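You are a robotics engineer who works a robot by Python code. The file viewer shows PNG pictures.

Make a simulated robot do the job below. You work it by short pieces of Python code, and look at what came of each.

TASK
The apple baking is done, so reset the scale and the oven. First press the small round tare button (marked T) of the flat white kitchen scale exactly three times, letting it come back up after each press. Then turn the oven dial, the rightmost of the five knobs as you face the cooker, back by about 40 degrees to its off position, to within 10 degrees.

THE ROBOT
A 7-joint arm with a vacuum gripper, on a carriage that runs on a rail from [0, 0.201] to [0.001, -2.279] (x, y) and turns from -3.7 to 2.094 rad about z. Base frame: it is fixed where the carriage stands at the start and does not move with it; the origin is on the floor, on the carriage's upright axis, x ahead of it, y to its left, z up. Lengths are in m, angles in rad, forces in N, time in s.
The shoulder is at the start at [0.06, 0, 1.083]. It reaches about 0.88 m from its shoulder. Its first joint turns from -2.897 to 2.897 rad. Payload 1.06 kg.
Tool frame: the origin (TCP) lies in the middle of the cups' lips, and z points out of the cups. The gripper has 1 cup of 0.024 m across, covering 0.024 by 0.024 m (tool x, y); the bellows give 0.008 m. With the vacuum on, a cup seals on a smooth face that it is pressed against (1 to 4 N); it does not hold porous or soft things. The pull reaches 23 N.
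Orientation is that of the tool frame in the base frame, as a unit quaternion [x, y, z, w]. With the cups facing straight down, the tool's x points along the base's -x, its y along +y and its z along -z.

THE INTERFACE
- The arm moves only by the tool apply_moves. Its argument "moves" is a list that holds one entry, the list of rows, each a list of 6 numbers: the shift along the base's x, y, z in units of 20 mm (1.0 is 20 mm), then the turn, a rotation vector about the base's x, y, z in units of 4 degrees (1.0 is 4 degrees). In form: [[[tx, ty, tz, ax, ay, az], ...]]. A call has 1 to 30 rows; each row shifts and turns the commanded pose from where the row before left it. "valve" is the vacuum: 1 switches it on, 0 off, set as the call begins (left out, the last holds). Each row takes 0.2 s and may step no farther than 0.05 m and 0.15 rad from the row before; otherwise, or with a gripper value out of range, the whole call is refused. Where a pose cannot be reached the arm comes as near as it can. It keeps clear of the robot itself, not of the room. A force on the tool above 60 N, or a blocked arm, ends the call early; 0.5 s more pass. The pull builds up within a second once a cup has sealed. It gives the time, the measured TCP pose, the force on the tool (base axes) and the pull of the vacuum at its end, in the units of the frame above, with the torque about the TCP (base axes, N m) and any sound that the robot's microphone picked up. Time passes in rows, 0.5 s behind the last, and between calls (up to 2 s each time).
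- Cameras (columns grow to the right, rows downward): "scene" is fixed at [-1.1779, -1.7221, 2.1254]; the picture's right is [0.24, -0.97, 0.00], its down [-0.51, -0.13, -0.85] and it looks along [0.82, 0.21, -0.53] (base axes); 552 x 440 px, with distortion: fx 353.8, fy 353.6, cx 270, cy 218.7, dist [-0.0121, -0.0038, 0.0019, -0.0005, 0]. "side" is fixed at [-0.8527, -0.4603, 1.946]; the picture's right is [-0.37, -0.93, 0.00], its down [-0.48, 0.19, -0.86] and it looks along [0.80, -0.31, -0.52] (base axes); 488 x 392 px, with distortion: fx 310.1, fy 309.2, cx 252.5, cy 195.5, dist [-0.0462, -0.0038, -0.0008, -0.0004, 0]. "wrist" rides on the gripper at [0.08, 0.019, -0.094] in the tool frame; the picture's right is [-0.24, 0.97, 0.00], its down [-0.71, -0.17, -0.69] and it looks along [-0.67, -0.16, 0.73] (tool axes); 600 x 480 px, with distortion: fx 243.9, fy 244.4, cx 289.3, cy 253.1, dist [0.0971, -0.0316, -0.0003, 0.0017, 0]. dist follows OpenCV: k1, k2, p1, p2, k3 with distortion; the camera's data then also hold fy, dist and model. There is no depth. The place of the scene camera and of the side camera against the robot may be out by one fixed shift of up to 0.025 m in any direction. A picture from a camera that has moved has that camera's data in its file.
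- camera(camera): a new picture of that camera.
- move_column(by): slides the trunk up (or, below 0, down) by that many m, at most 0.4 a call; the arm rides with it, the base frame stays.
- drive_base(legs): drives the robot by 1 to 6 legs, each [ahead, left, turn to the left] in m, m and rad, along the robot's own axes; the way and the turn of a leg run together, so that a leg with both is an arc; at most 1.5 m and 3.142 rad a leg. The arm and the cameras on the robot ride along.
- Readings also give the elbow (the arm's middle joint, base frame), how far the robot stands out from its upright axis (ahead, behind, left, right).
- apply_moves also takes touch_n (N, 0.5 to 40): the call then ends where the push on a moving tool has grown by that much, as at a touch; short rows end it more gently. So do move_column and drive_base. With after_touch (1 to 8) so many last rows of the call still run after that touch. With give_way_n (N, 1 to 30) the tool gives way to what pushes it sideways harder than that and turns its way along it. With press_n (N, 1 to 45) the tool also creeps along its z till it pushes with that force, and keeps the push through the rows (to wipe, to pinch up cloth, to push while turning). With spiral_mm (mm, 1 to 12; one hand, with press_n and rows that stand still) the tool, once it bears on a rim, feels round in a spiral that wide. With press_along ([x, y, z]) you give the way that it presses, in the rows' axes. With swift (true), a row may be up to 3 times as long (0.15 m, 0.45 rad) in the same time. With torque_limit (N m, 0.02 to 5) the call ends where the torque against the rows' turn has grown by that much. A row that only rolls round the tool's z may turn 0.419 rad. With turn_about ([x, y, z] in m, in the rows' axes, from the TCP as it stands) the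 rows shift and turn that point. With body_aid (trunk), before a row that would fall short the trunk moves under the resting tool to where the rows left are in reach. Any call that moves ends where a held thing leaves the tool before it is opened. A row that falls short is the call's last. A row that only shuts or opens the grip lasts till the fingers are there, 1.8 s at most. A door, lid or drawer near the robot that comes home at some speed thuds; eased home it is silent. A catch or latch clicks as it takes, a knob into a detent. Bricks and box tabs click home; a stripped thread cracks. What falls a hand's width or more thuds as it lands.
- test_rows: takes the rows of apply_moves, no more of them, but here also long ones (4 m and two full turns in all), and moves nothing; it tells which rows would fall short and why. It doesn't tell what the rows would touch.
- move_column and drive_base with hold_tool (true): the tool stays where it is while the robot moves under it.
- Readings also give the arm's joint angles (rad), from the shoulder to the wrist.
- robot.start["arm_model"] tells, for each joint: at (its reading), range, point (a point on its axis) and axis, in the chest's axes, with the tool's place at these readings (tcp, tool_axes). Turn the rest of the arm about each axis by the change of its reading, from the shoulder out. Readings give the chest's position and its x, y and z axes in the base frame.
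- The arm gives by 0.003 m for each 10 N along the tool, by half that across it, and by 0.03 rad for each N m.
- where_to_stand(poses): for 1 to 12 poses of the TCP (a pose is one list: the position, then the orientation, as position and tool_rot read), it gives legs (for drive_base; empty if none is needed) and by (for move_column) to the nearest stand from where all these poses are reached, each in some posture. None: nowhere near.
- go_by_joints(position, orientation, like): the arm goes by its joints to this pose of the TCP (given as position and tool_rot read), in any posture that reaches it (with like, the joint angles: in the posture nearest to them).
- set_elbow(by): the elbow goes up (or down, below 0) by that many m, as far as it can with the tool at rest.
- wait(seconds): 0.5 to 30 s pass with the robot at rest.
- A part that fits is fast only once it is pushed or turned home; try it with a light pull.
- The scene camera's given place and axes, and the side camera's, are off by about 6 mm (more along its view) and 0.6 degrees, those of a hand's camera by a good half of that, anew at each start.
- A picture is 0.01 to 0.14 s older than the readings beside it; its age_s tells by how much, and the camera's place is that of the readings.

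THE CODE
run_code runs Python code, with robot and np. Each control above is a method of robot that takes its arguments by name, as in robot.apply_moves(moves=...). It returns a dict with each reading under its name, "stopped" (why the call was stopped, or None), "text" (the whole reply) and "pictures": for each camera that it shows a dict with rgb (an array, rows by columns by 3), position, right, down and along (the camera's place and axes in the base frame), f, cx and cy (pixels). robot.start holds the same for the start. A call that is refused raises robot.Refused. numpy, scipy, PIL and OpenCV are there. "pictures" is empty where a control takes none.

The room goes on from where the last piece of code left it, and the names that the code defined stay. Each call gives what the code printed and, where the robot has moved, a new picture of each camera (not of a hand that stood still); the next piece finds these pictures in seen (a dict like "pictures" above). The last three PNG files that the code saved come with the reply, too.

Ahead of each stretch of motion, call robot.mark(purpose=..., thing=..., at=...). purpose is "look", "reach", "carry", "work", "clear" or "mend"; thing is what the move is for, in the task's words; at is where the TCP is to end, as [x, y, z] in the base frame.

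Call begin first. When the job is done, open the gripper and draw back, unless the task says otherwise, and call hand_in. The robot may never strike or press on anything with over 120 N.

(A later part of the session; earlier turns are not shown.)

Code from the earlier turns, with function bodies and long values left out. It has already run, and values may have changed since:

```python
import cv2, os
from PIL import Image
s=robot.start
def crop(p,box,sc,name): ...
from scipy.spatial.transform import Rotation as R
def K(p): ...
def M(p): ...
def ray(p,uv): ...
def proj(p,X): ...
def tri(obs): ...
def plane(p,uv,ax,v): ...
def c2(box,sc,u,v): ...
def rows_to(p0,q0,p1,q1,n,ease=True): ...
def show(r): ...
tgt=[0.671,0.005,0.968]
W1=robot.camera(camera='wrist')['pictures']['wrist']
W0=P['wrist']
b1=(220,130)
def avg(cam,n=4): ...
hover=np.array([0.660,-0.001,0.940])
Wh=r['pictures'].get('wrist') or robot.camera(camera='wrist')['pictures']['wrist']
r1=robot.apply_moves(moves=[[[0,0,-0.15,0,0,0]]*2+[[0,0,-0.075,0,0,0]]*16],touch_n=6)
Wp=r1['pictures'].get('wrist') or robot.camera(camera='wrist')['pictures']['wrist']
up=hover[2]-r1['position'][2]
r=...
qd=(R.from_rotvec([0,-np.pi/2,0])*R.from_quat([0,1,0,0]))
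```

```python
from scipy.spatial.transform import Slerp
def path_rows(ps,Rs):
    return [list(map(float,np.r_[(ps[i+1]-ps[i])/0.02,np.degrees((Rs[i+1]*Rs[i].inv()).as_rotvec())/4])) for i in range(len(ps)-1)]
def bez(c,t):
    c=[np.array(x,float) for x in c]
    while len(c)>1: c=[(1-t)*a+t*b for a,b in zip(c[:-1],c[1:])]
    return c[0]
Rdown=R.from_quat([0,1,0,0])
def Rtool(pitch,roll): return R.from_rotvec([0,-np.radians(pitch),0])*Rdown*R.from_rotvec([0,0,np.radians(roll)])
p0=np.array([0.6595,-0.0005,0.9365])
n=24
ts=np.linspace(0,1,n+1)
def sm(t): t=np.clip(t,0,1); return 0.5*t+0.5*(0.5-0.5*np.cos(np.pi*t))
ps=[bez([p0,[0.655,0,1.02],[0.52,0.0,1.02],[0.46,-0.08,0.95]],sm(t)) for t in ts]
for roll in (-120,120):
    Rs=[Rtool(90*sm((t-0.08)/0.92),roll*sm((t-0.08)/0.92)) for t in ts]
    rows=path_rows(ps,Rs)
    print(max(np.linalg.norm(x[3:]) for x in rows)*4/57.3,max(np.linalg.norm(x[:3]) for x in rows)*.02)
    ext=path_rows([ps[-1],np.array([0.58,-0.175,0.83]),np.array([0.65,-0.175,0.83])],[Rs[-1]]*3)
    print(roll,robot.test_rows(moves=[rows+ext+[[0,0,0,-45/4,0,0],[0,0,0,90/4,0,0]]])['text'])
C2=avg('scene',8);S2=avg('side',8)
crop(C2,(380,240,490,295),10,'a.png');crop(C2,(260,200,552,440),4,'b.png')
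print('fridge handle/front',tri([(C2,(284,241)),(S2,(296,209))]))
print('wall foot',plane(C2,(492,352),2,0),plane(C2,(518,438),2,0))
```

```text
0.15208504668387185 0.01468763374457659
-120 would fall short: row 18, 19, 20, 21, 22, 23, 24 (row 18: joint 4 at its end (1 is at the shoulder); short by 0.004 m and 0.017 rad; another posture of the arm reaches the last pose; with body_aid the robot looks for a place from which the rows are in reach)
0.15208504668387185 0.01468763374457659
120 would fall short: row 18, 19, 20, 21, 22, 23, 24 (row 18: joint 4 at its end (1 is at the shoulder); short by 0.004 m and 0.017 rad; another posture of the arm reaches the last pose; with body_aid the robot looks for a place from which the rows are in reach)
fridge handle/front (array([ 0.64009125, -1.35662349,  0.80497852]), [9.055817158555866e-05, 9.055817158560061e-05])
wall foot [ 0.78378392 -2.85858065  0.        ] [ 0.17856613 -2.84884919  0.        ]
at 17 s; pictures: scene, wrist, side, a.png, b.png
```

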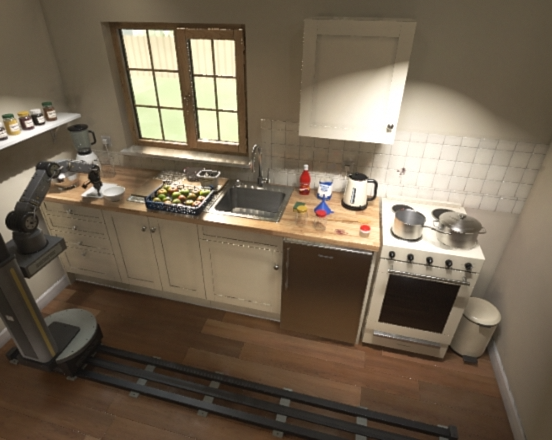

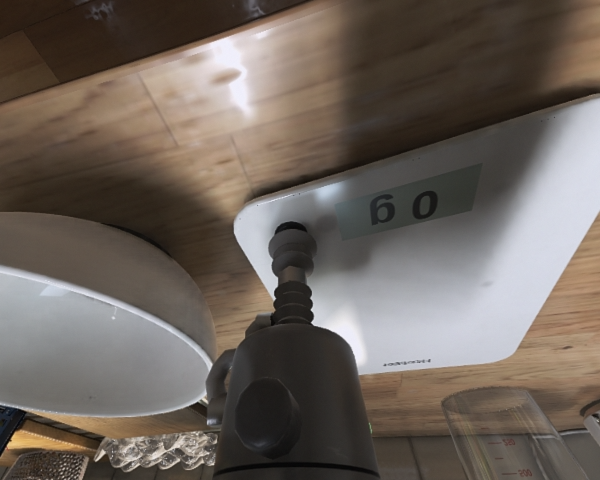

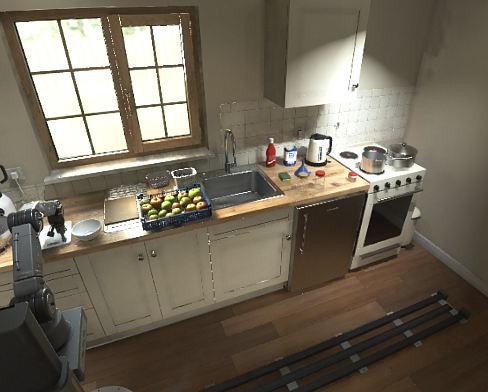

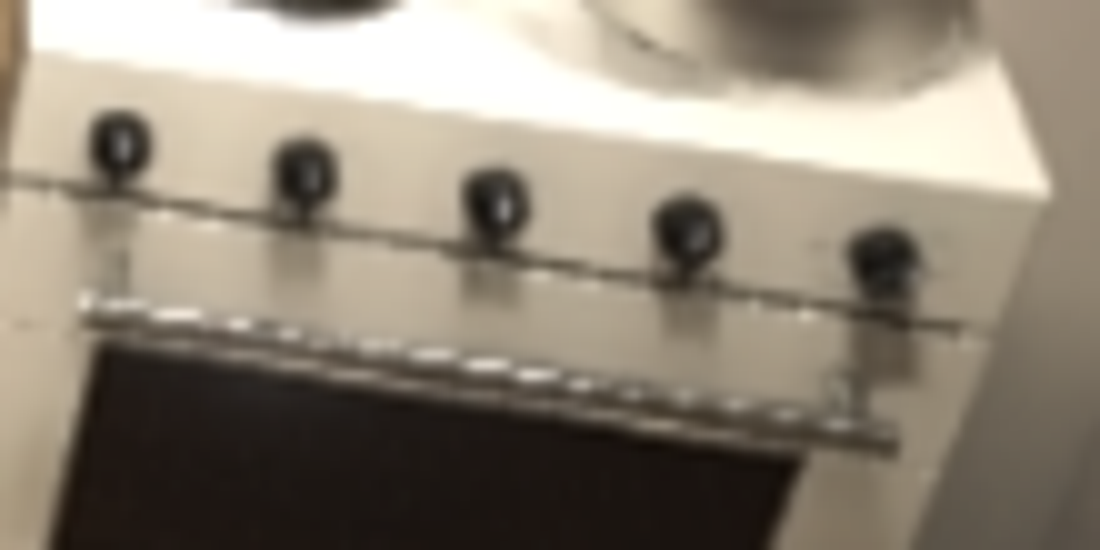

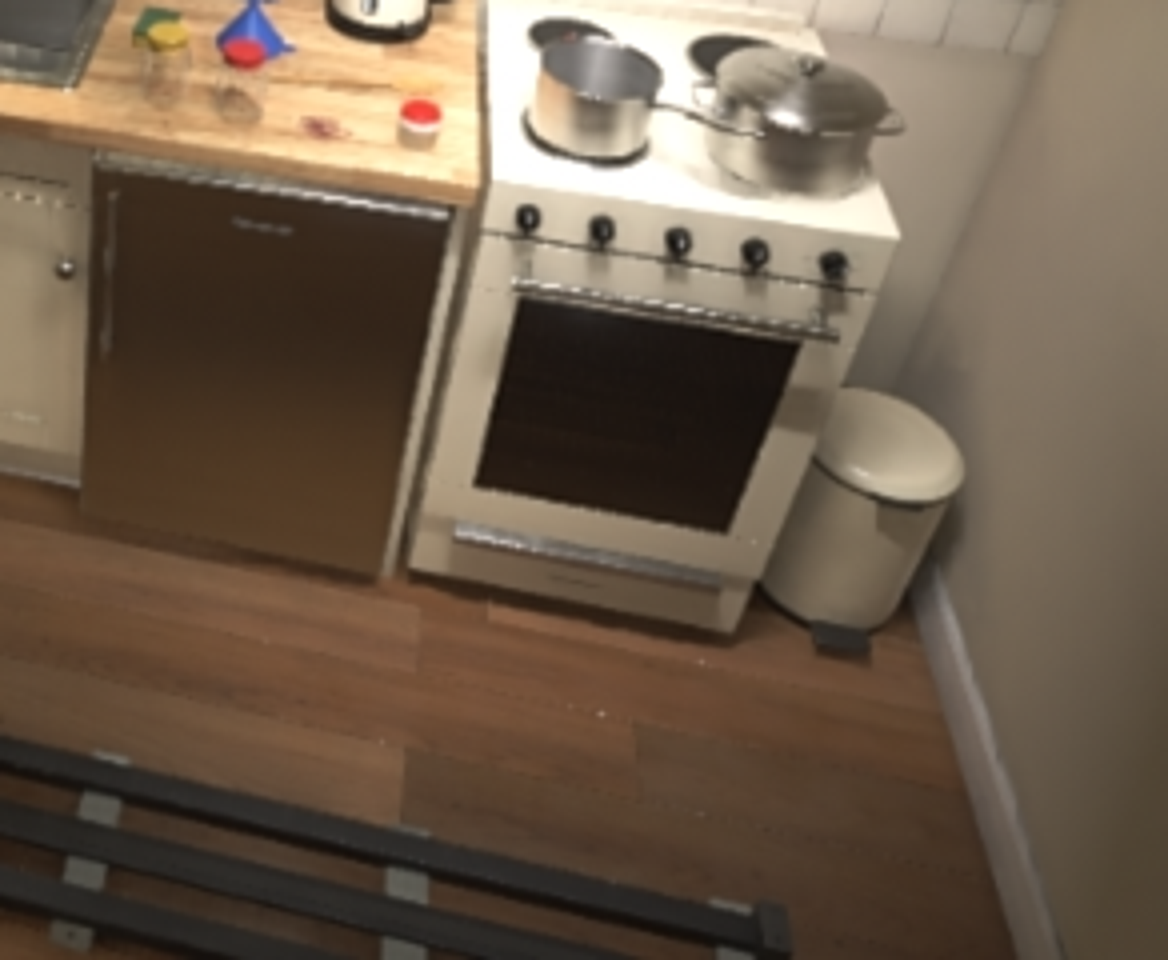

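```python
n=27
ts=np.linspace(0,1,n+1)
for end,ky in (([0.50,-0.16,0.86],-0.20),([0.50,-0.22,0.87],-0.26),([0.49,-0.28,0.87],-0.32)):
  ps=[bez([p0,[0.655,0.0,1.04],[0.52,-0.02,1.04],end],sm(t)) for t in ts]
  for roll in (-120,120):
    Rs=[Rtool(90*sm((t-0.08)/0.92),roll*sm((t-0.08)/0.92)) for t in ts]
    rows=path_rows(ps,Rs)
    ext=path_rows([ps[-1],np.array([0.64,ky,0.83])],[Rs[-1]]*2)
    print(end,roll,robot.test_rows(moves=[rows+ext+[[0,0,0,-45/4,0,0],[0,0,0,90/4,0,0]]])['text'])
am=s['arm_model']
def fk(q):
    T=np.eye(4);pts=[]
    for i in range(7):
        a=np.array(am['axis'][i]);p=np.array(am['point'][i])
        pts.append(T[:3,:3]@p+T[:3,3])
        Rm=R.from_rotvec(a/np.linalg.norm(a)*(q[i]-am['at'][i])).as_matrix()
        A=np.eye(4);A[:3,:3]=Rm;A[:3,3]=p-Rm@p;T=T@A
    return T[:3,:3]@am['tcp']+T[:3,3],T[:3,:3]@np.array(am['tool_axes']).T,pts
end=[0.50,-0.22,0.87]
ps=[bez([p0,[0.655,0.0,1.04],[0.52,-0.02,1.04],end],sm(t)) for t in ts]
Rs=[Rtool(90*sm((t-0.08)/0.92),-120*sm((t-0.08)/0.92)) for t in ts]
for p,Q in list(zip(ps,Rs))[::2]: print(p.round(3),(p+Q.apply([0.08,0.019,-0.094])).round(3))
```

```text
[0.5, -0.16, 0.86] -120 every row is in reach
[0.5, -0.16, 0.86] 120 every row is in reach
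[0.5, -0.22, 0.87] -120 every row is in reach
[0.5, -0.22, 0.87] 120 every row is in reach
[0.49, -0.28, 0.87] -120 every row is in reach
[0.49, -0.28, 0.87] 120 every row is in reach
[ 0.66  -0.     0.936] [0.58  0.018 1.03 ]
[ 0.658 -0.001  0.949] [0.578 0.018 1.043]
[ 0.654 -0.001  0.965] [0.567 0.01  1.053]
[ 0.647 -0.003  0.98 ] [ 0.55  -0.002  1.059]
[ 0.636 -0.006  0.994] [ 0.531 -0.019  1.061]
[ 0.62  -0.013  1.003] [ 0.51  -0.04   1.057]
[ 0.601 -0.024  1.007] [ 0.491 -0.066  1.047]
[ 0.58  -0.04   1.004] [ 0.473 -0.096  1.033]
[ 0.56  -0.061  0.994] [ 0.457 -0.128  1.016]
[ 0.541 -0.087  0.977] [ 0.443 -0.163  0.996]
[ 0.525 -0.117  0.955] [ 0.432 -0.198  0.973]
[ 0.514 -0.149  0.929] [ 0.422 -0.231  0.949]
[ 0.506 -0.18   0.904] [ 0.414 -0.262  0.925]
[ 0.501 -0.208  0.88 ] [ 0.408 -0.288  0.903]
at 17 s; pictures: scene, wrist, side
```

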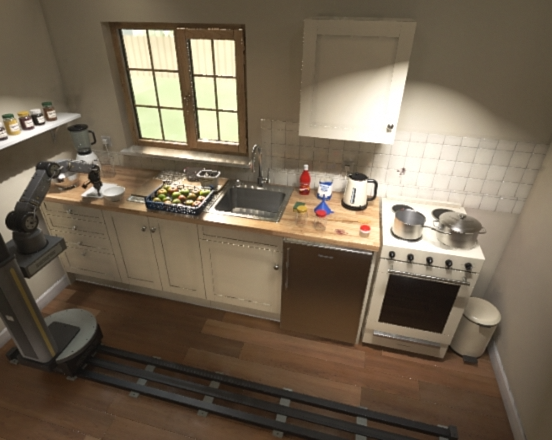

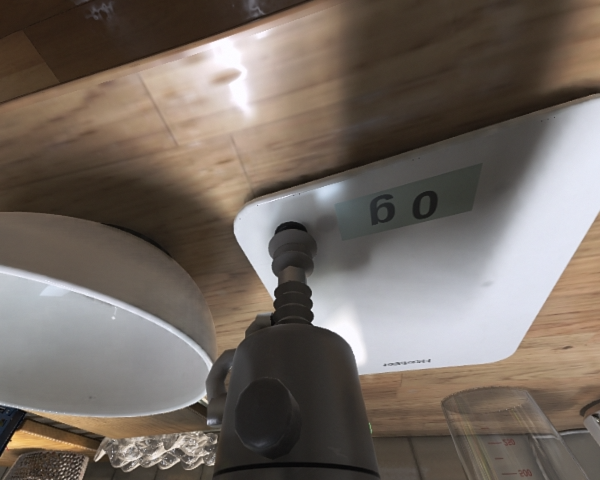

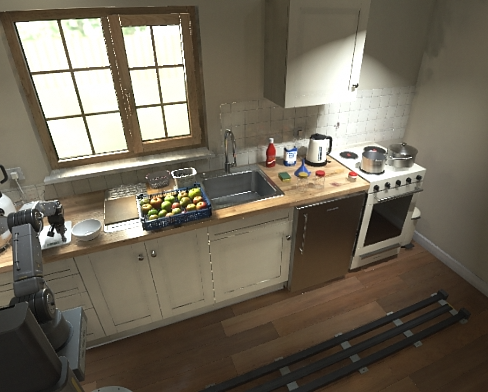

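```python
print('crate corners',plane(W0,(158,240),2,0.91),plane(S2,(146,231),2,0.90),plane(S2,(211,215),2,0.90),'edge',plane(W0,(300,190),2,0.91))
robot.mark(purpose="clear",thing="kitchen scale",at=end)
r=robot.apply_moves(moves=[path_rows(ps,Rs)])
print(r['text'])
```

```text
crate corners [ 0.61372716 -0.41756407  0.91      ] [ 0.6216121  -0.40806866  0.9       ] [ 0.64234542 -0.78305609  0.9       ] edge [ 0.57044256 -0.12088056  0.91      ]
clock: 22.8
position: [0.4998, -0.2191, 0.8713]
tool_rot: [0.613, -0.353, 0.612, -0.354]
wrist_force: [1.1, -1.1, 0.2]
ft_torque: [0.01, -0.03, -0.01]
pull: 0.0
joint angles: [0.586, 1.049, -0.138, 2.143, -0.656, -1.681, -2.028]
elbow: [0.3139, -0.1722, 1.2163]
joints allow a turn about the tool's z of: [6.283, -2.269]
trunk travel left (down, up): [-0.49, 0.1]
robot x, y, heading: [-0.0027, 0.0037, -0.002]
stands out: [0.501, 0.223, 0.411, 2.489]
chest position: [-0.0005, -0.0011, 1.0838]
chest axes: [[1.0, 0.0, 0.0], [0.0, 1.0, 0.0], [0.0, 0.0, 1.0]]
at 23 s; pictures: scene, wrist, side
```

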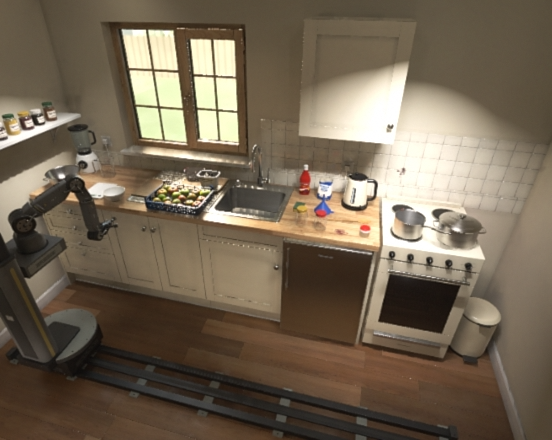

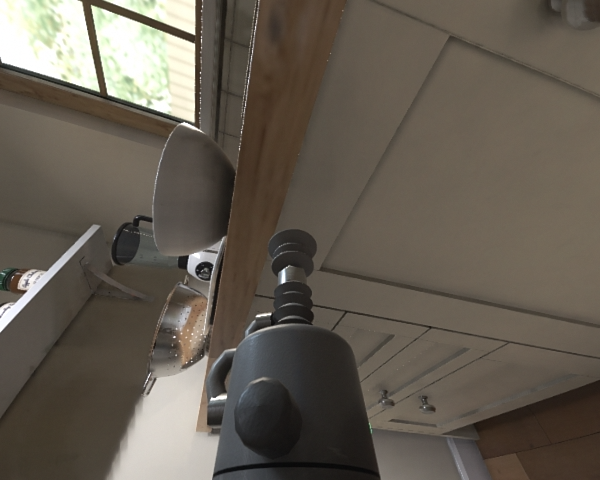

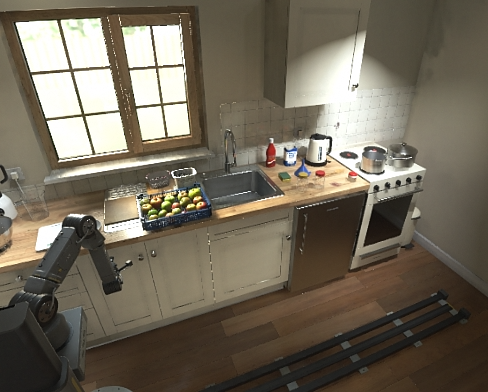

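```python
robot.mark(purpose="reach",thing="oven dial",at=[0.50,-2.42,0.87])
r=robot.drive_base(legs=[[0,-1.1,0],[0,-1.1,0]])
print(r['text'])
K0=avg('wrist',4);r0=r
crop(K0,(200,60,440,300),4,'a.png')
```

```text
clock: 33.7
position: [0.5011, -2.4135, 0.8707]
tool_rot: [0.613, -0.354, 0.611, -0.354]
wrist_force: [0.7, 0.4, -0.6]
ft_torque: [0.01, 0.0, -0.02]
pull: 0.2
joint angles: [0.586, 1.047, -0.138, 2.145, -0.656, -1.679, -2.026]
elbow: [0.3144, -2.3674, 1.2152]
trunk travel left (down, up): [-0.491, 0.099]
robot x, y, heading: [-0.0021, -2.1905, 0.004]
stands out: [0.501, 0.223, 2.606, 0.322]
chest position: [0.0007, -2.1942, 1.0832]
chest axes: [[1.0, 0.0016, 0.0], [-0.0016, 1.0, -0.0002], [0.0, 0.0002, 1.0]]
at 34 s; pictures: scene, wrist, side, a.png
```

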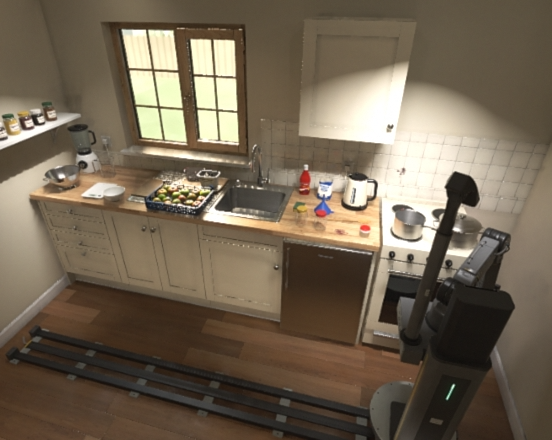

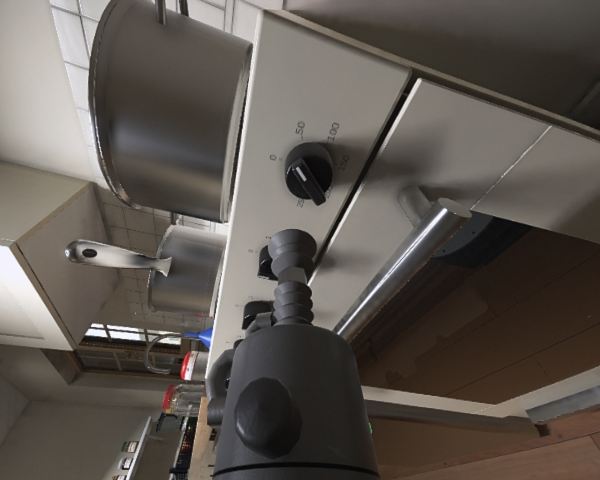

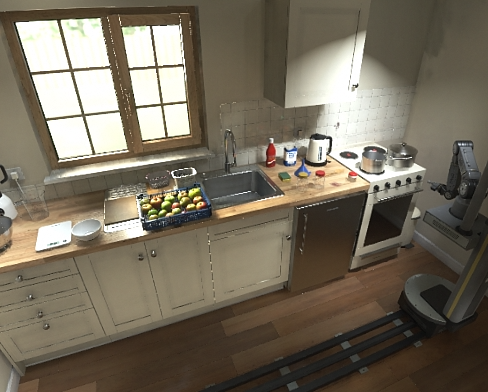

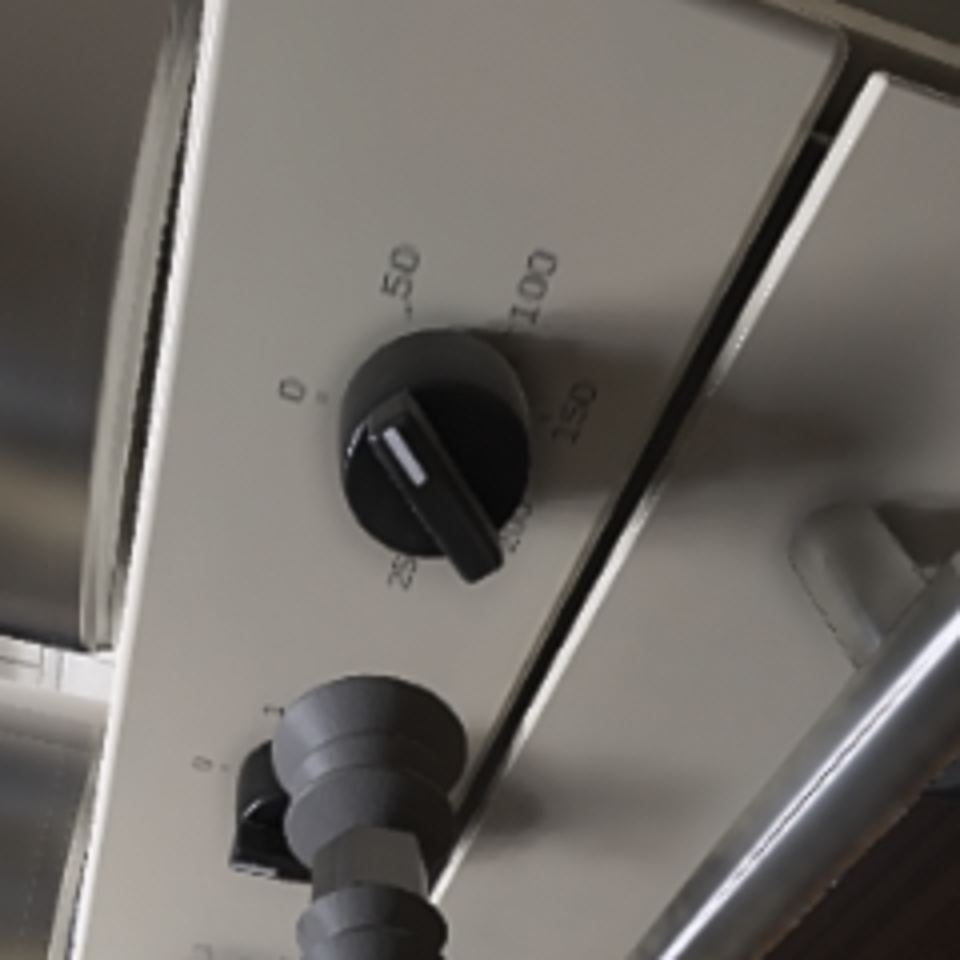

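```python
kb=(200,60)
uvk=c2(kb,4,432,455)
print(tri([(K0,uvk),(S2,c2((340,140),10,787,377))]))
print(tri([(K0,uvk),(C2,c2((370,220),8,786,368))]))
print('corner',tri([(K0,(263,10)),(S2,c2((340,140),10,860,294))]),tri([(K0,(263,10)),(C2,c2((370,220),8,920,318))]))
S3=avg('side',4);crop(S3,(400,160,470,215),14,'b.png')
print((proj(S3,r['position'])[0]-(400,160)+.5)*14-.5)
def rect(p,x,yc,zc,half=0.05,N=900,gam=0.6):
    g=np.linspace(-half,half,N);U,V=np.meshgrid(g,g)
    X=np.c_[np.full(U.size,x),yc-U.ravel(),zc-V.ravel()]
    uv=proj(p,X).astype(np.float32).reshape(N,N,2)
    im=cv2.remap(p['rgb'],uv[...,0],uv[...,1],cv2.INTER_CUBIC)
    return (255*(im/255.)**gam).astype(np.uint8)
c=plane(K0,uvk,0,0.63);print(c)
Image.fromarray(rect(K0,0.63,c[1],c[2],0.07)).save('a.png')
```

```text
(array([ 0.61655706, -2.40107471,  0.85252687]), [0.003306017048215147, 0.0033060170482151585])
(array([ 0.57965319, -2.41831048,  0.86040368]), [0.0038767216108487957, 0.0038767216108487597])
corner (array([ 0.63709787, -2.48339018,  0.90631182]), [0.00341635803708486, 0.0034163580370847406]) (array([ 0.59464749, -2.49083692,  0.90919645]), [0.005522146009757622, 0.005522146009758158])
[457.14775146 314.95115805]
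[ 0.63       -2.39385506  0.84648958]
at 34 s; pictures: b.png, a.png
```

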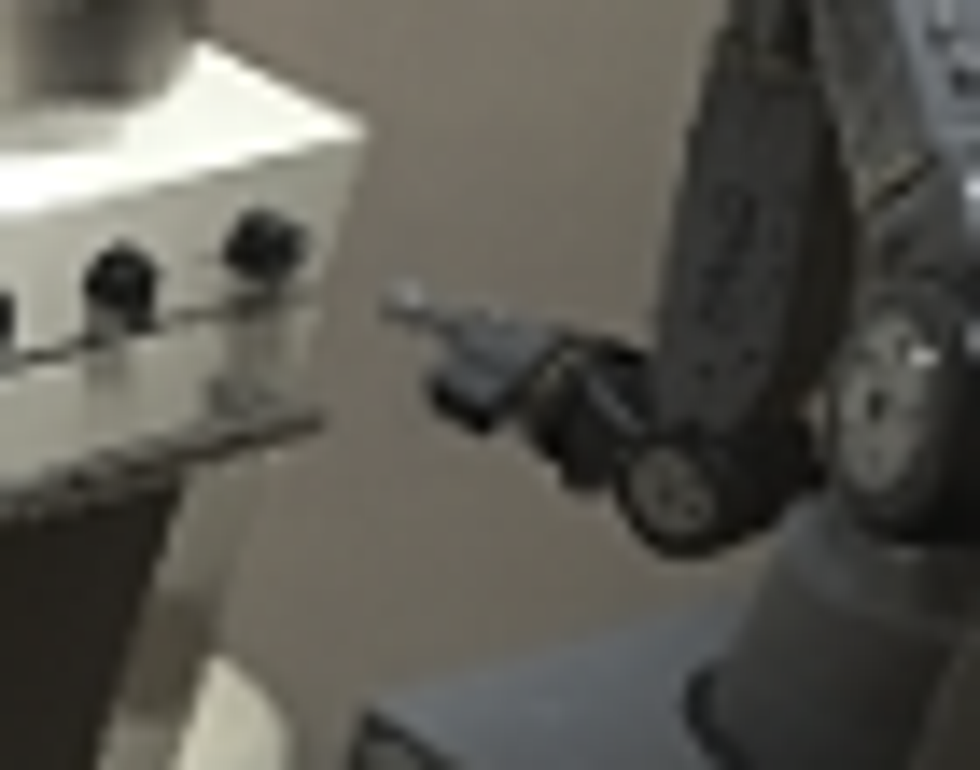

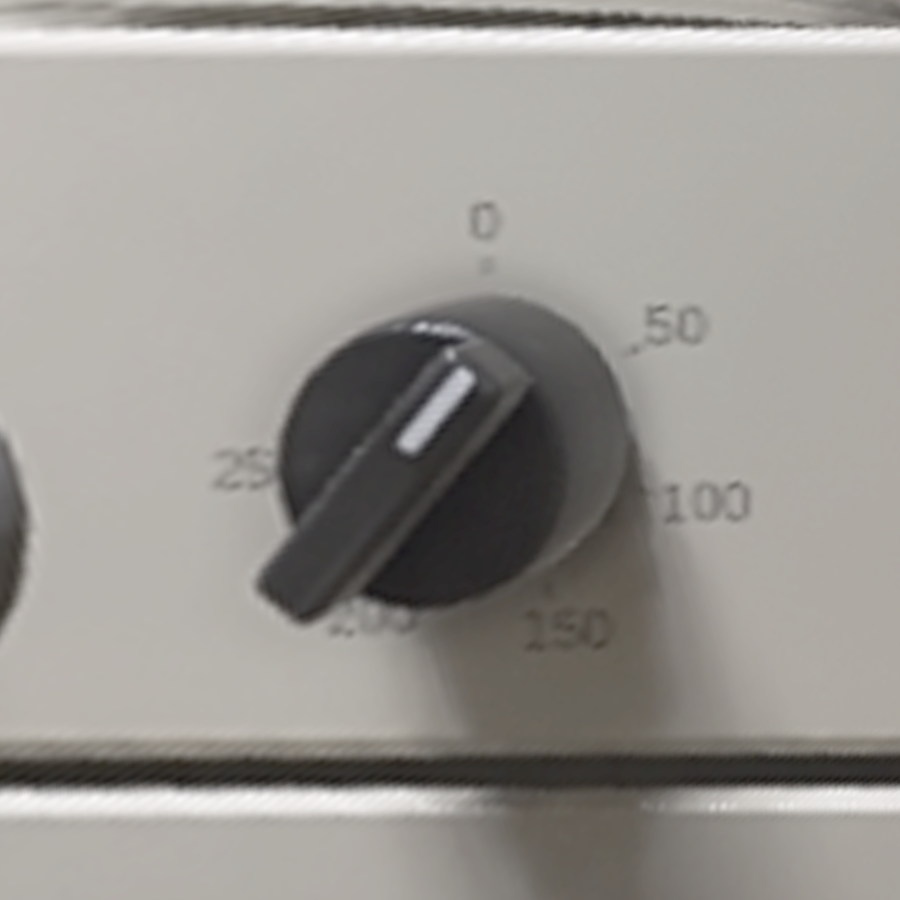

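```python
off=(np.array([457,315])-[385,300])/14
print(tri([(K0,uvk),(S3,np.array(c2((400,160),14,264,248))+off)]))
print('corner',tri([(K0,(263,10)),(S3,np.array(c2((400,160),14,368,130))+off)]))
print('handle end',tri([(K0,(455,207)),(S3,np.array(c2((400,160),14,322,420))+off)]))
```

```text
(array([ 0.58111037, -2.41612351,  0.85898493]), [0.002317434229135806, 0.002317434229136013])
corner (array([ 0.59607808, -2.48789261,  0.90970912]), [0.003753343111017426, 0.0037533431110172454])
handle end (array([ 0.53276225, -2.43907173,  0.77617633]), [0.0012239594803691806, 0.0012239594803693846])
at 34 s; pictures: none, as the robot has not moved
```

```python
Rk=Rtool(90,-120)
pre=np.array([0.535,-2.417,0.859])
robot.mark(purpose="reach",thing="oven dial",at=pre.tolist())
r=robot.apply_moves(moves=[rows_to(r0['position'],Rk.as_quat(),pre,Rk.as_quat(),6)],touch_n=4)
print(r['text'])
K1=avg('wrist',4);rk1=r
crop(K1,(220,110,400,290),5,'a.png');crop(K0,(240,100,380,240),7,'b.png')
```

```text
clock: 35.6
position: [0.536, -2.4158, 0.8599]
tool_rot: [0.612, -0.355, 0.611, -0.355]
wrist_force: [0.8, 0.3, -0.4]
ft_torque: [-0.01, 0.0, -0.05]
pull: 0.1
joint angles: [0.564, 1.087, -0.11, 2.037, -0.613, -1.611, -2.0]
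elbow: [0.3243, -2.3636, 1.2033]
joints allow a turn about the tool's z of: [6.283, -2.269]
trunk travel left (down, up): [-0.491, 0.099]
robot x, y, heading: [-0.0021, -2.1907, 0.004]
stands out: [0.534, 0.223, 2.606, 0.326]
chest position: [0.0007, -2.1947, 1.0832]
chest axes: [[1.0, 0.0016, 0.0], [-0.0016, 1.0, -0.0001], [0.0, 0.0001, 1.0]]
at 36 s; pictures: scene, wrist, side, a.png, b.png
```

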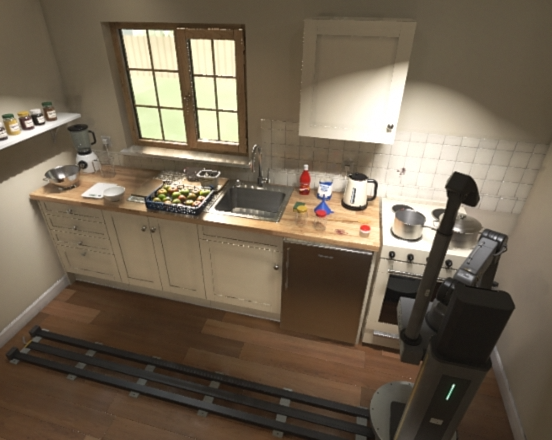

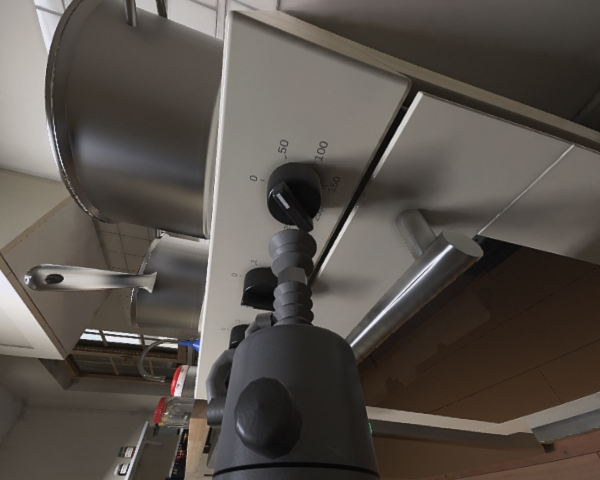

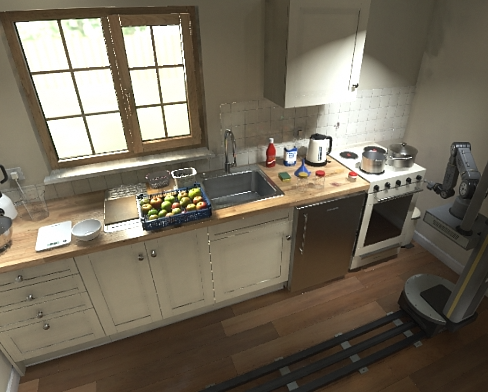

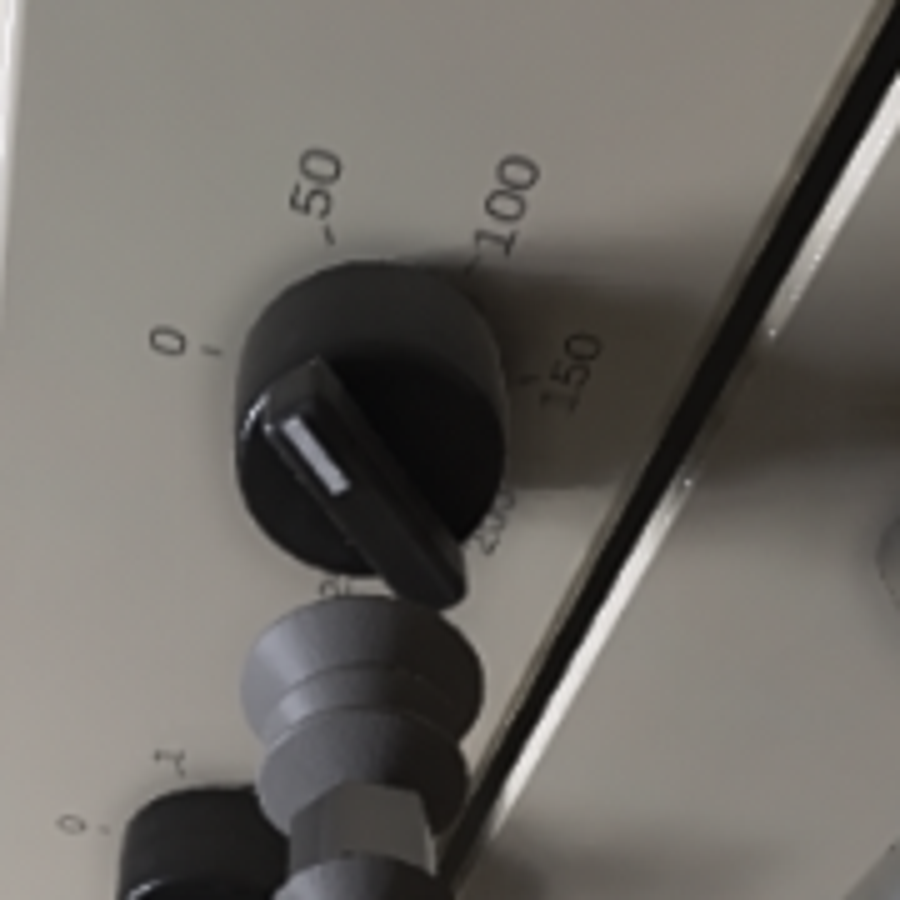

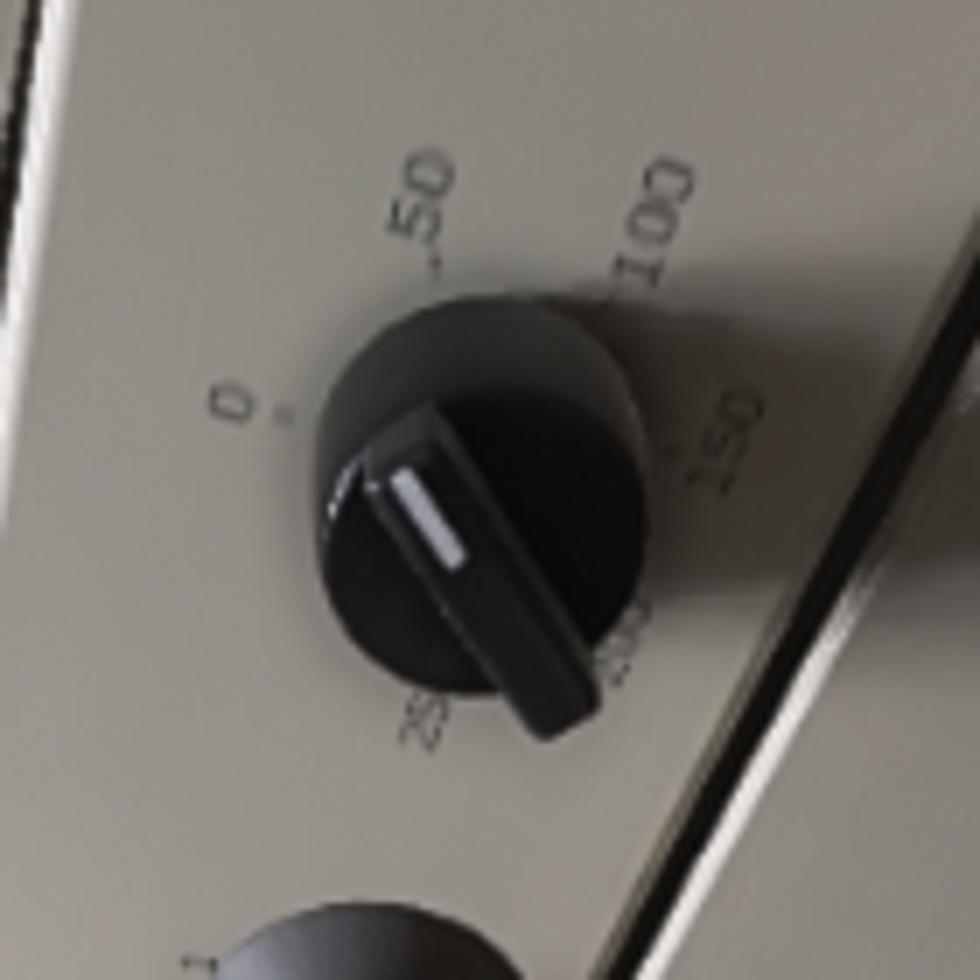

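```python
A0=((240,100),7);A1=((220,110),5)
pts={'0':((232,402),(168,341)),'tick0':((284,415),(212,350)),'t50':((435,263),(330,237)),'0of50':((433,173),(322,165)),'0of100':((673,178),(521,171)),'t150':((676,451),(528,379)),
'ptr_out':((399,472),(290,421)),'ptr_in':((458,565),(341,487)),'barend':((572,725),(452,603))}
for k,(a,b) in pts.items():
    X,e=tri([(K0,c2(*A0,*a)),(K1,c2(*A1,*b))]);print(k,X.round(4),np.round(e,4))
print('corner',tri([(K0,(263,10)),(K1,(231,11))]),'door',tri([(K0,(419,78)),(K1,(419,91))]),'handle',tri([(K0,(455,207)),(K1,(462,243))]))
print('0 of knob4',tri([(K0,c2(kb,4,203,765)),(K1,c2(*A1,72,825))]))
print(K0['position'],K1['position'])
cup=c2(*A1,362,686)
print('cup seen',cup,plane(K1,cup,0,K1['position'][0]+0.094), K1['position']-Rk.apply([0.08,0.019,-0.094]))
Image.fromarray(np.hstack([rect(K0,0.575,-2.414,0.857,0.04,800),rect(K1,0.575,-2.414,0.857,0.04,800)])).save('a.png')
Image.fromarray(rect(K1,K1['position'][0]+0.094,-2.417,0.859,0.02,800)).save('b.png')
```

```text
0 [ 0.6089 -2.4083  0.8833] [0.0003 0.0003]
tick0 [ 0.6114 -2.4075  0.8768] [0.0002 0.0002]
t50 [ 0.6137 -2.4276  0.8644] [0. 0.]
0of50 [ 0.6135 -2.4363  0.8677] [0.0003 0.0003]
0of100 [ 0.6198 -2.4413  0.8405] [0. 0.]
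t150 [ 0.6133 -2.4156  0.8294] [0.0001 0.0001]
ptr_out [ 0.5758 -2.4197  0.8669] [0. 0.]
ptr_in [ 0.5778 -2.4111  0.8577] [0.0002 0.0002]
barend [ 0.585  -2.3922  0.8357] [0.0006 0.0006]
corner (array([ 0.6046876 , -2.48663612,  0.90725324]), [0.0007986780246142625, 0.0007986780246140216]) door (array([ 0.64178997, -2.48238449,  0.78704303]), [0.0005172816759778517, 0.0005172816759779576]) handle (array([ 0.54594642, -2.43426552,  0.76522553]), [0.0005354084491485818, 0.000535408449147831])
0 of knob4 (array([ 0.60473386, -2.30314093,  0.88293155]), [0.00019341953881929475, 0.00019341953881939049])
[ 0.4074 -2.4909  0.8931] [ 0.4405 -2.496   0.8816]
cup seen (292.0, 246.8) [ 0.5345     -2.41558434  0.85663068] [ 0.5345     -2.41721797  0.85805448]
at 36 s; pictures: a.png, b.png
```

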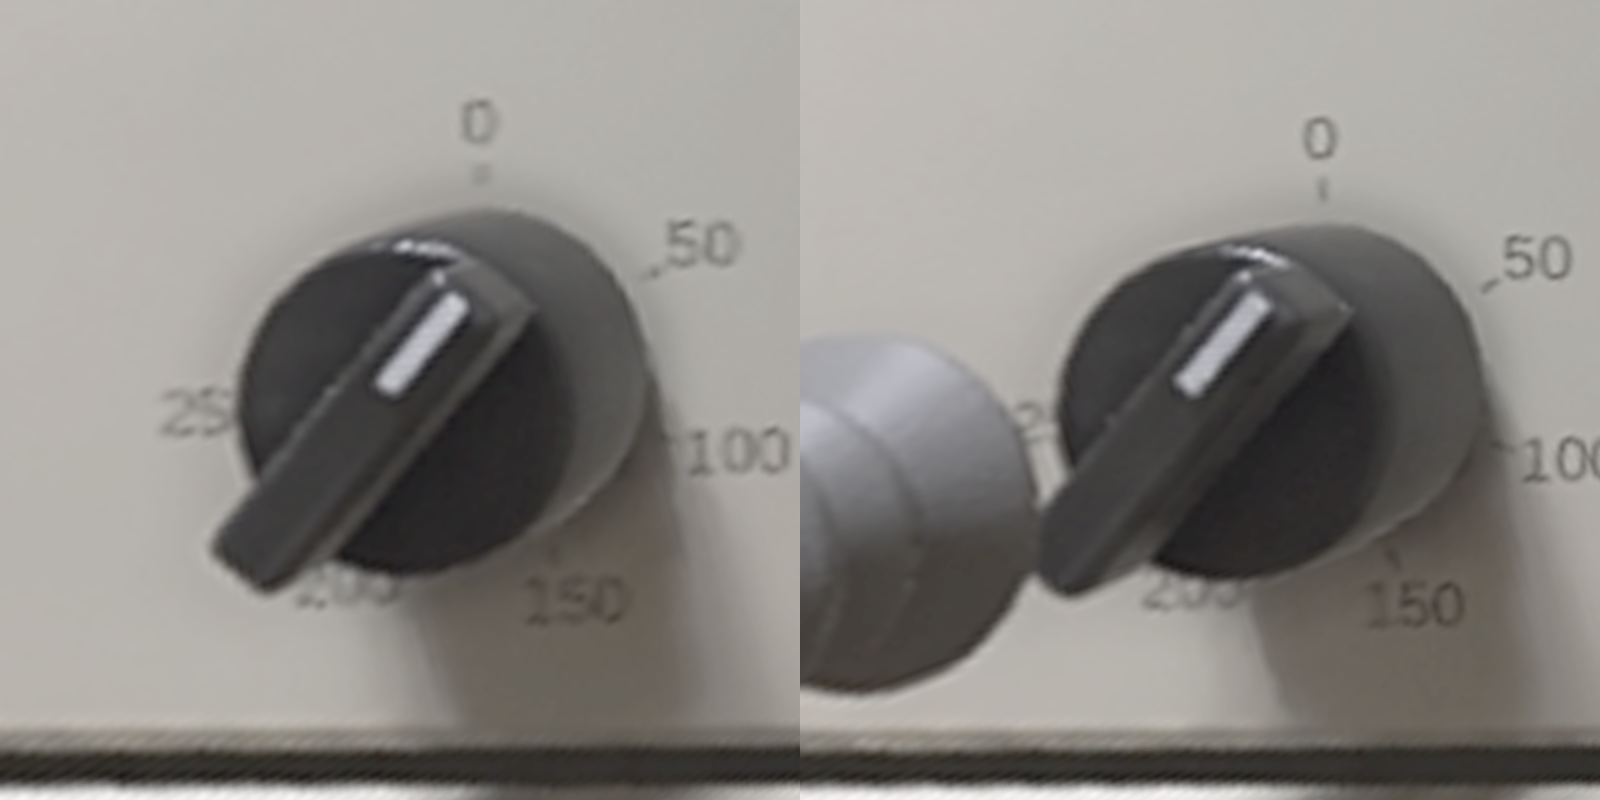

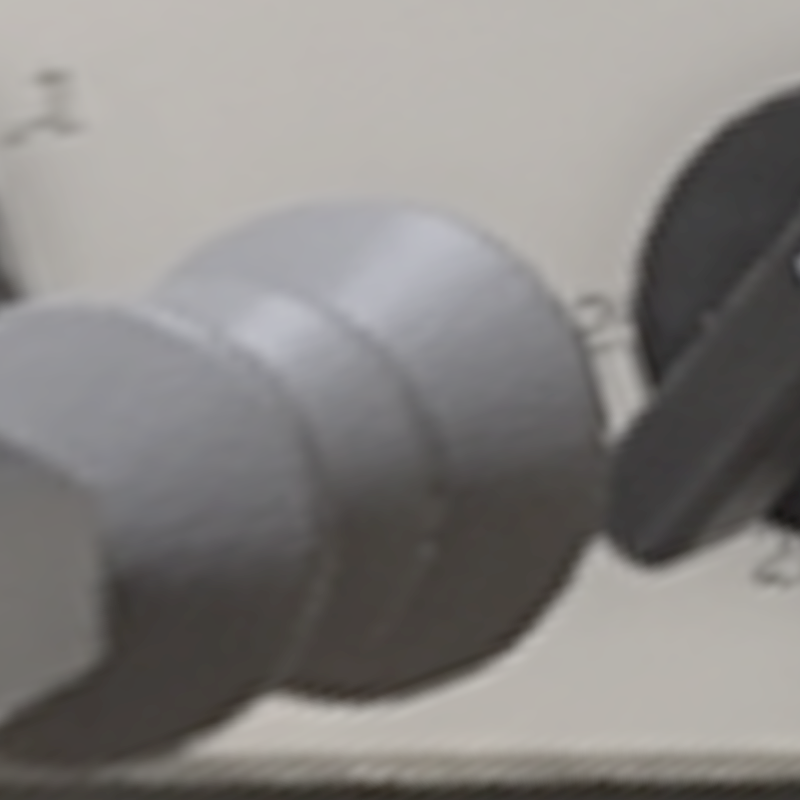

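```python
from scipy.optimize import least_squares
pan=[(c2(*A0,*pts[k][0]),c2(*A1,*pts[k][1])) for k in ('0','tick0','t50','0of50','0of100','t150')]+[(c2(kb,4,203,765),c2(*A1,72,825)),((263,10),(231,11))]
def shifted(p,pos,rv=(0,0,0)):
    q=dict(p);q['position']=np.array(pos,float);Q=R.from_rotvec(rv)
    for k in('right','down','along'):q[k]=Q.apply(p[k])
    return q
d0=np.array([0.0339,-0.004,-0.0116])
def res(v):
    q=shifted(K0,K1['position']-v[1:4],v[4:7])
    e=[(proj(q,plane(K1,b,0,v[0]))[0]-a)/0.4 for a,b in pan]
    return np.r_[np.ravel(e),(v[1:4]-d0)/0.0005,v[4:7]/0.003]
f=least_squares(res,np.r_[0.605,d0,0,0,0],x_scale=1e-3)
print(f.x.round(4),f.fun.round(1),np.sqrt(np.diag(np.linalg.inv(f.jac.T@f.jac))).round(4))
K0c=shifted(K0,K1['position']-f.x[1:4],f.x[4:7])
for k,(a,b) in pts.items():
    X,e=tri([(K0c,c2(*A0,*a)),(K1,c2(*A1,*b))]);print(k,X.round(4))
print('knob pitch',plane(K1,pan[6][1],0,f.x[0])-plane(K1,pan[0][1],0,f.x[0]))
# cup size check from the scale pictures
B=((220,150),4)
for a,b,c_ in ((c2(b1,6,566,170),(458,208),(479,299)),(c2(b1,6,624,400),(492,353),(510,447)),((435,164),(1000,232),(1082,328))):
    print(tri([(W1,a),(Wp,c2(*B,*c_))])[0].round(4),tri([(W1,a),(Wh,c2(*B,*b))])[0].round(4))
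print(Wp['position'],Wh['position'])
for z in (0.929,0.931,0.933):
    a,b=plane(Wp,c2(*B,189,420),2,z),plane(Wp,c2(*B,390,420),2,z);print(z,np.linalg.norm(a-b),(a+b)/2-Wp['position'])
```

```text
[ 6.00e-01  3.39e-02 -3.80e-03 -1.15e-02  4.00e-04  5.00e-04 -1.80e-03] [-0.   0.2  0.5 -0.3  0.9  0.8 -0.4 -0.2  0.4  0.2 -0.8 -0.3 -0.2 -0.3
 -0.3 -0.3  0.1  0.4  0.1  0.1  0.2 -0.6] [0.0031 0.0005 0.0004 0.0004 0.0017 0.002  0.002 ]
0 [ 0.5997 -2.4132  0.8834]
tick0 [ 0.6015 -2.4128  0.8773]
t50 [ 0.6002 -2.433   0.8659]
0of50 [ 0.5995 -2.4413  0.8691]
0of100 [ 0.6003 -2.4473  0.8451]
t150 [ 0.5995 -2.422   0.8335]
ptr_out [ 0.5677 -2.4244  0.8679]
ptr_in [ 0.5698 -2.4161  0.8591]
barend [ 0.5775 -2.3975  0.838 ]
knob pitch [ 0.          0.10427066 -0.00033666]
[0.6475 0.0245 0.9254] [0.6431 0.0246 0.9358]
[0.6724 0.0263 0.9252] [0.666  0.0265 0.9356]
[0.6677 0.0882 0.9255] [0.6619 0.0836 0.9355]
[0.5774 0.0183 1.015 ] [0.5794 0.0188 1.0348]
0.929 0.024457372559870544 [ 0.08003159 -0.01798041 -0.086     ]
0.931 0.023888596453827054 [ 0.07817039 -0.01756226 -0.084     ]
0.933 0.023319820347783557 [ 0.07630919 -0.01714411 -0.082     ]
at 36 s; pictures: none, as the robot has not moved
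```

```python
near=pre+[0.032,0.004,-0.0025]
robot.mark(purpose="reach",thing="oven dial",at=near.tolist())
r=robot.apply_moves(moves=[rows_to(pre,Rk.as_quat(),near,Rk.as_quat(),7)],touch_n=3)
print(r['text'])
K2=avg('wrist',4);print(K2['position'])
Image.fromarray(np.hstack([rect(K2,0.570,-2.413,0.8547,0.04,800),rect(K2,0.600,-2.413,0.8547,0.04,800)])).save('a.png')
```

```text
clock: 37.4
position: [0.5676, -2.4131, 0.8562]
tool_rot: [0.612, -0.355, 0.611, -0.355]
wrist_force: [-1.2, -0.7, 0.6]
ft_torque: [-0.02, -0.04, 0.0]
pull: 0.0
joint angles: [0.532, 1.105, -0.084, 1.958, -0.569, -1.543, -1.984]
elbow: [0.3315, -2.3569, 1.1975]
joints allow a turn about the tool's z of: [6.283, -2.269]
trunk travel left (down, up): [-0.491, 0.099]
robot x, y, heading: [-0.0021, -2.1907, 0.004]
stands out: [0.566, 0.223, 2.606, 0.322]
chest position: [0.0007, -2.1947, 1.0832]
chest axes: [[1.0, 0.0016, 0.0], [-0.0016, 1.0, 0.0], [0.0, 0.0, 1.0]]
[ 0.4727 -2.4911  0.8785]
at 37 s; pictures: scene, wrist, side, a.png
```

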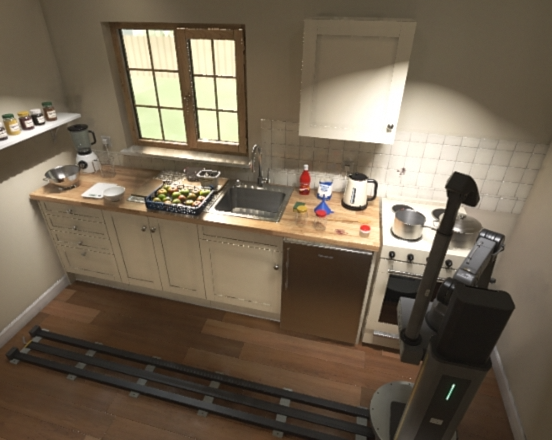

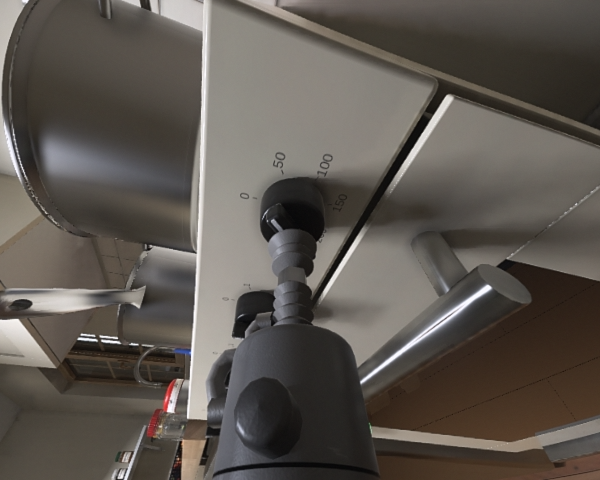

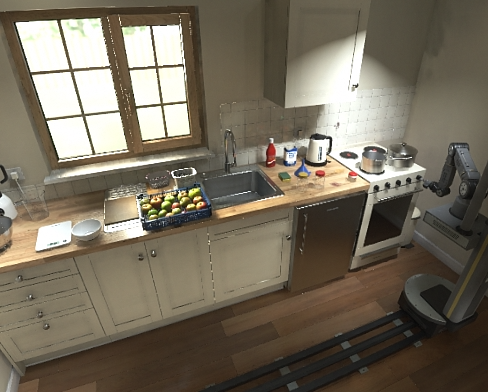

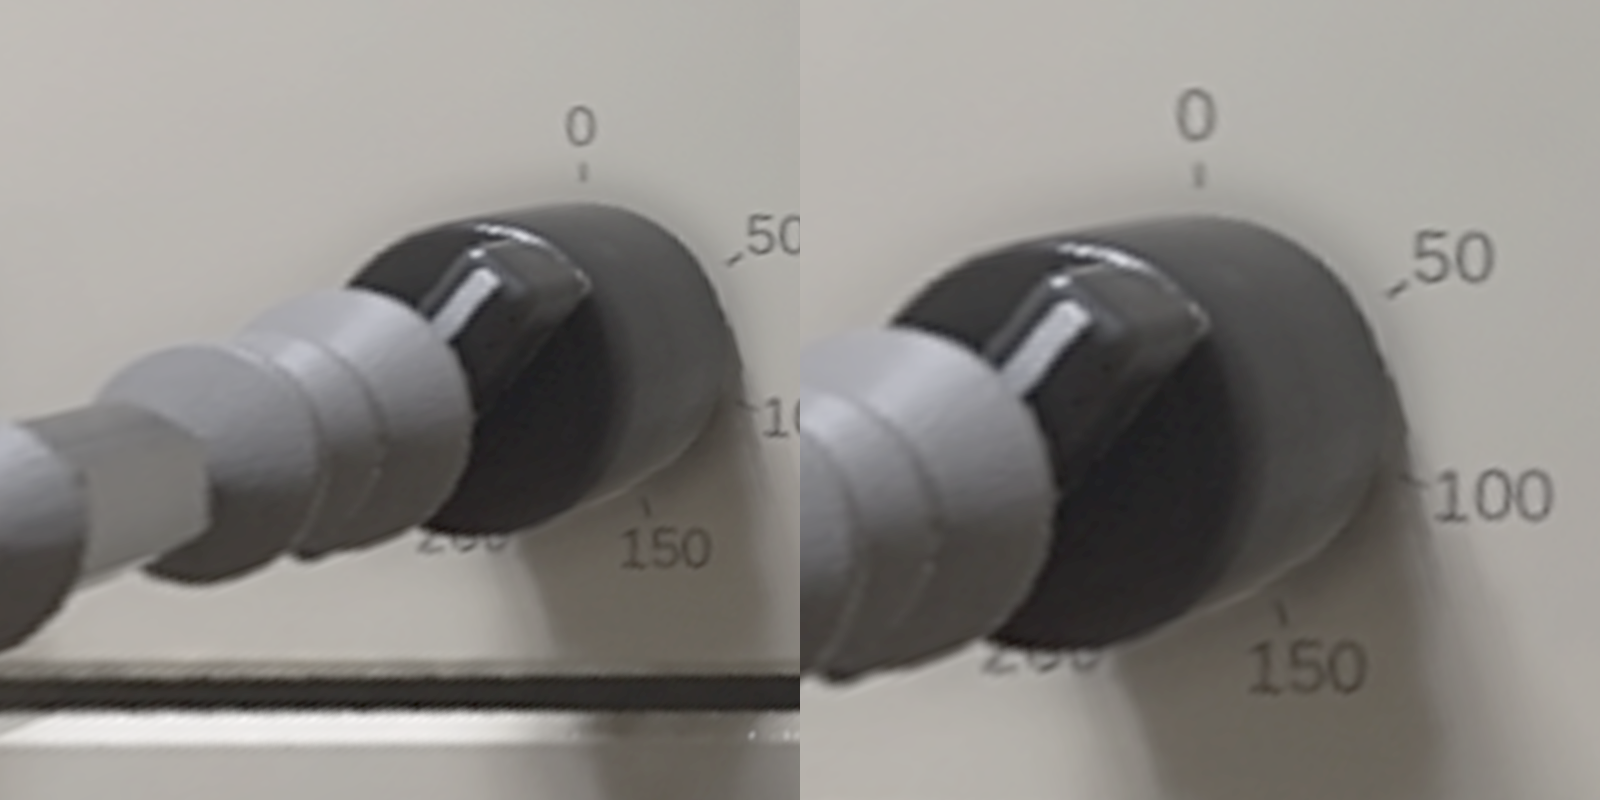

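```python
robot.mark(purpose="work",thing="oven dial, press the cup on its grip",at=[0.582,-2.413,0.8565])
r=robot.apply_moves(moves=[[[0.125,0,0,0,0,0]]*3+[[0.075,0,0,0,0,0]]*12],touch_n=10)
print(r['text'])
K3=avg('wrist',4);print(K3['position'])
Image.fromarray(np.hstack([rect(K3,0.570,-2.413,0.8547,0.04,800),rect(K3,0.600,-2.413,0.8547,0.04,800)])).save('a.png')
```

```text
clock: 39.8
position: [0.5768, -2.413, 0.8581]
tool_rot: [0.612, -0.355, 0.611, -0.355]
wrist_force: [-4.7, -0.1, 0.1]
ft_torque: [0.0, 0.02, 0.0]
pull: 0.0
joint angles: [0.524, 1.108, -0.08, 1.932, -0.559, -1.52, -1.976]
elbow: [0.329, -2.3529, 1.1955]
joints allow a turn about the tool's z of: [6.283, -2.269]
trunk travel left (down, up): [-0.491, 0.099]
robot x, y, heading: [-0.0021, -2.1907, 0.004]
stands out: [0.569, 0.223, 2.606, 0.322]
chest position: [0.0003, -2.1947, 1.0832]
chest axes: [[1.0, 0.0016, 0.0004], [-0.0016, 1.0, 0.0], [-0.0004, 0.0, 1.0]]
stopped in row 10: the force on the tool changed by as much as was asked; the commanded pose now lies on the row's line, as far along as the tool got
[ 0.4816 -2.4912  0.88  ]
at 40 s; pictures: scene, wrist, side, a.png
```

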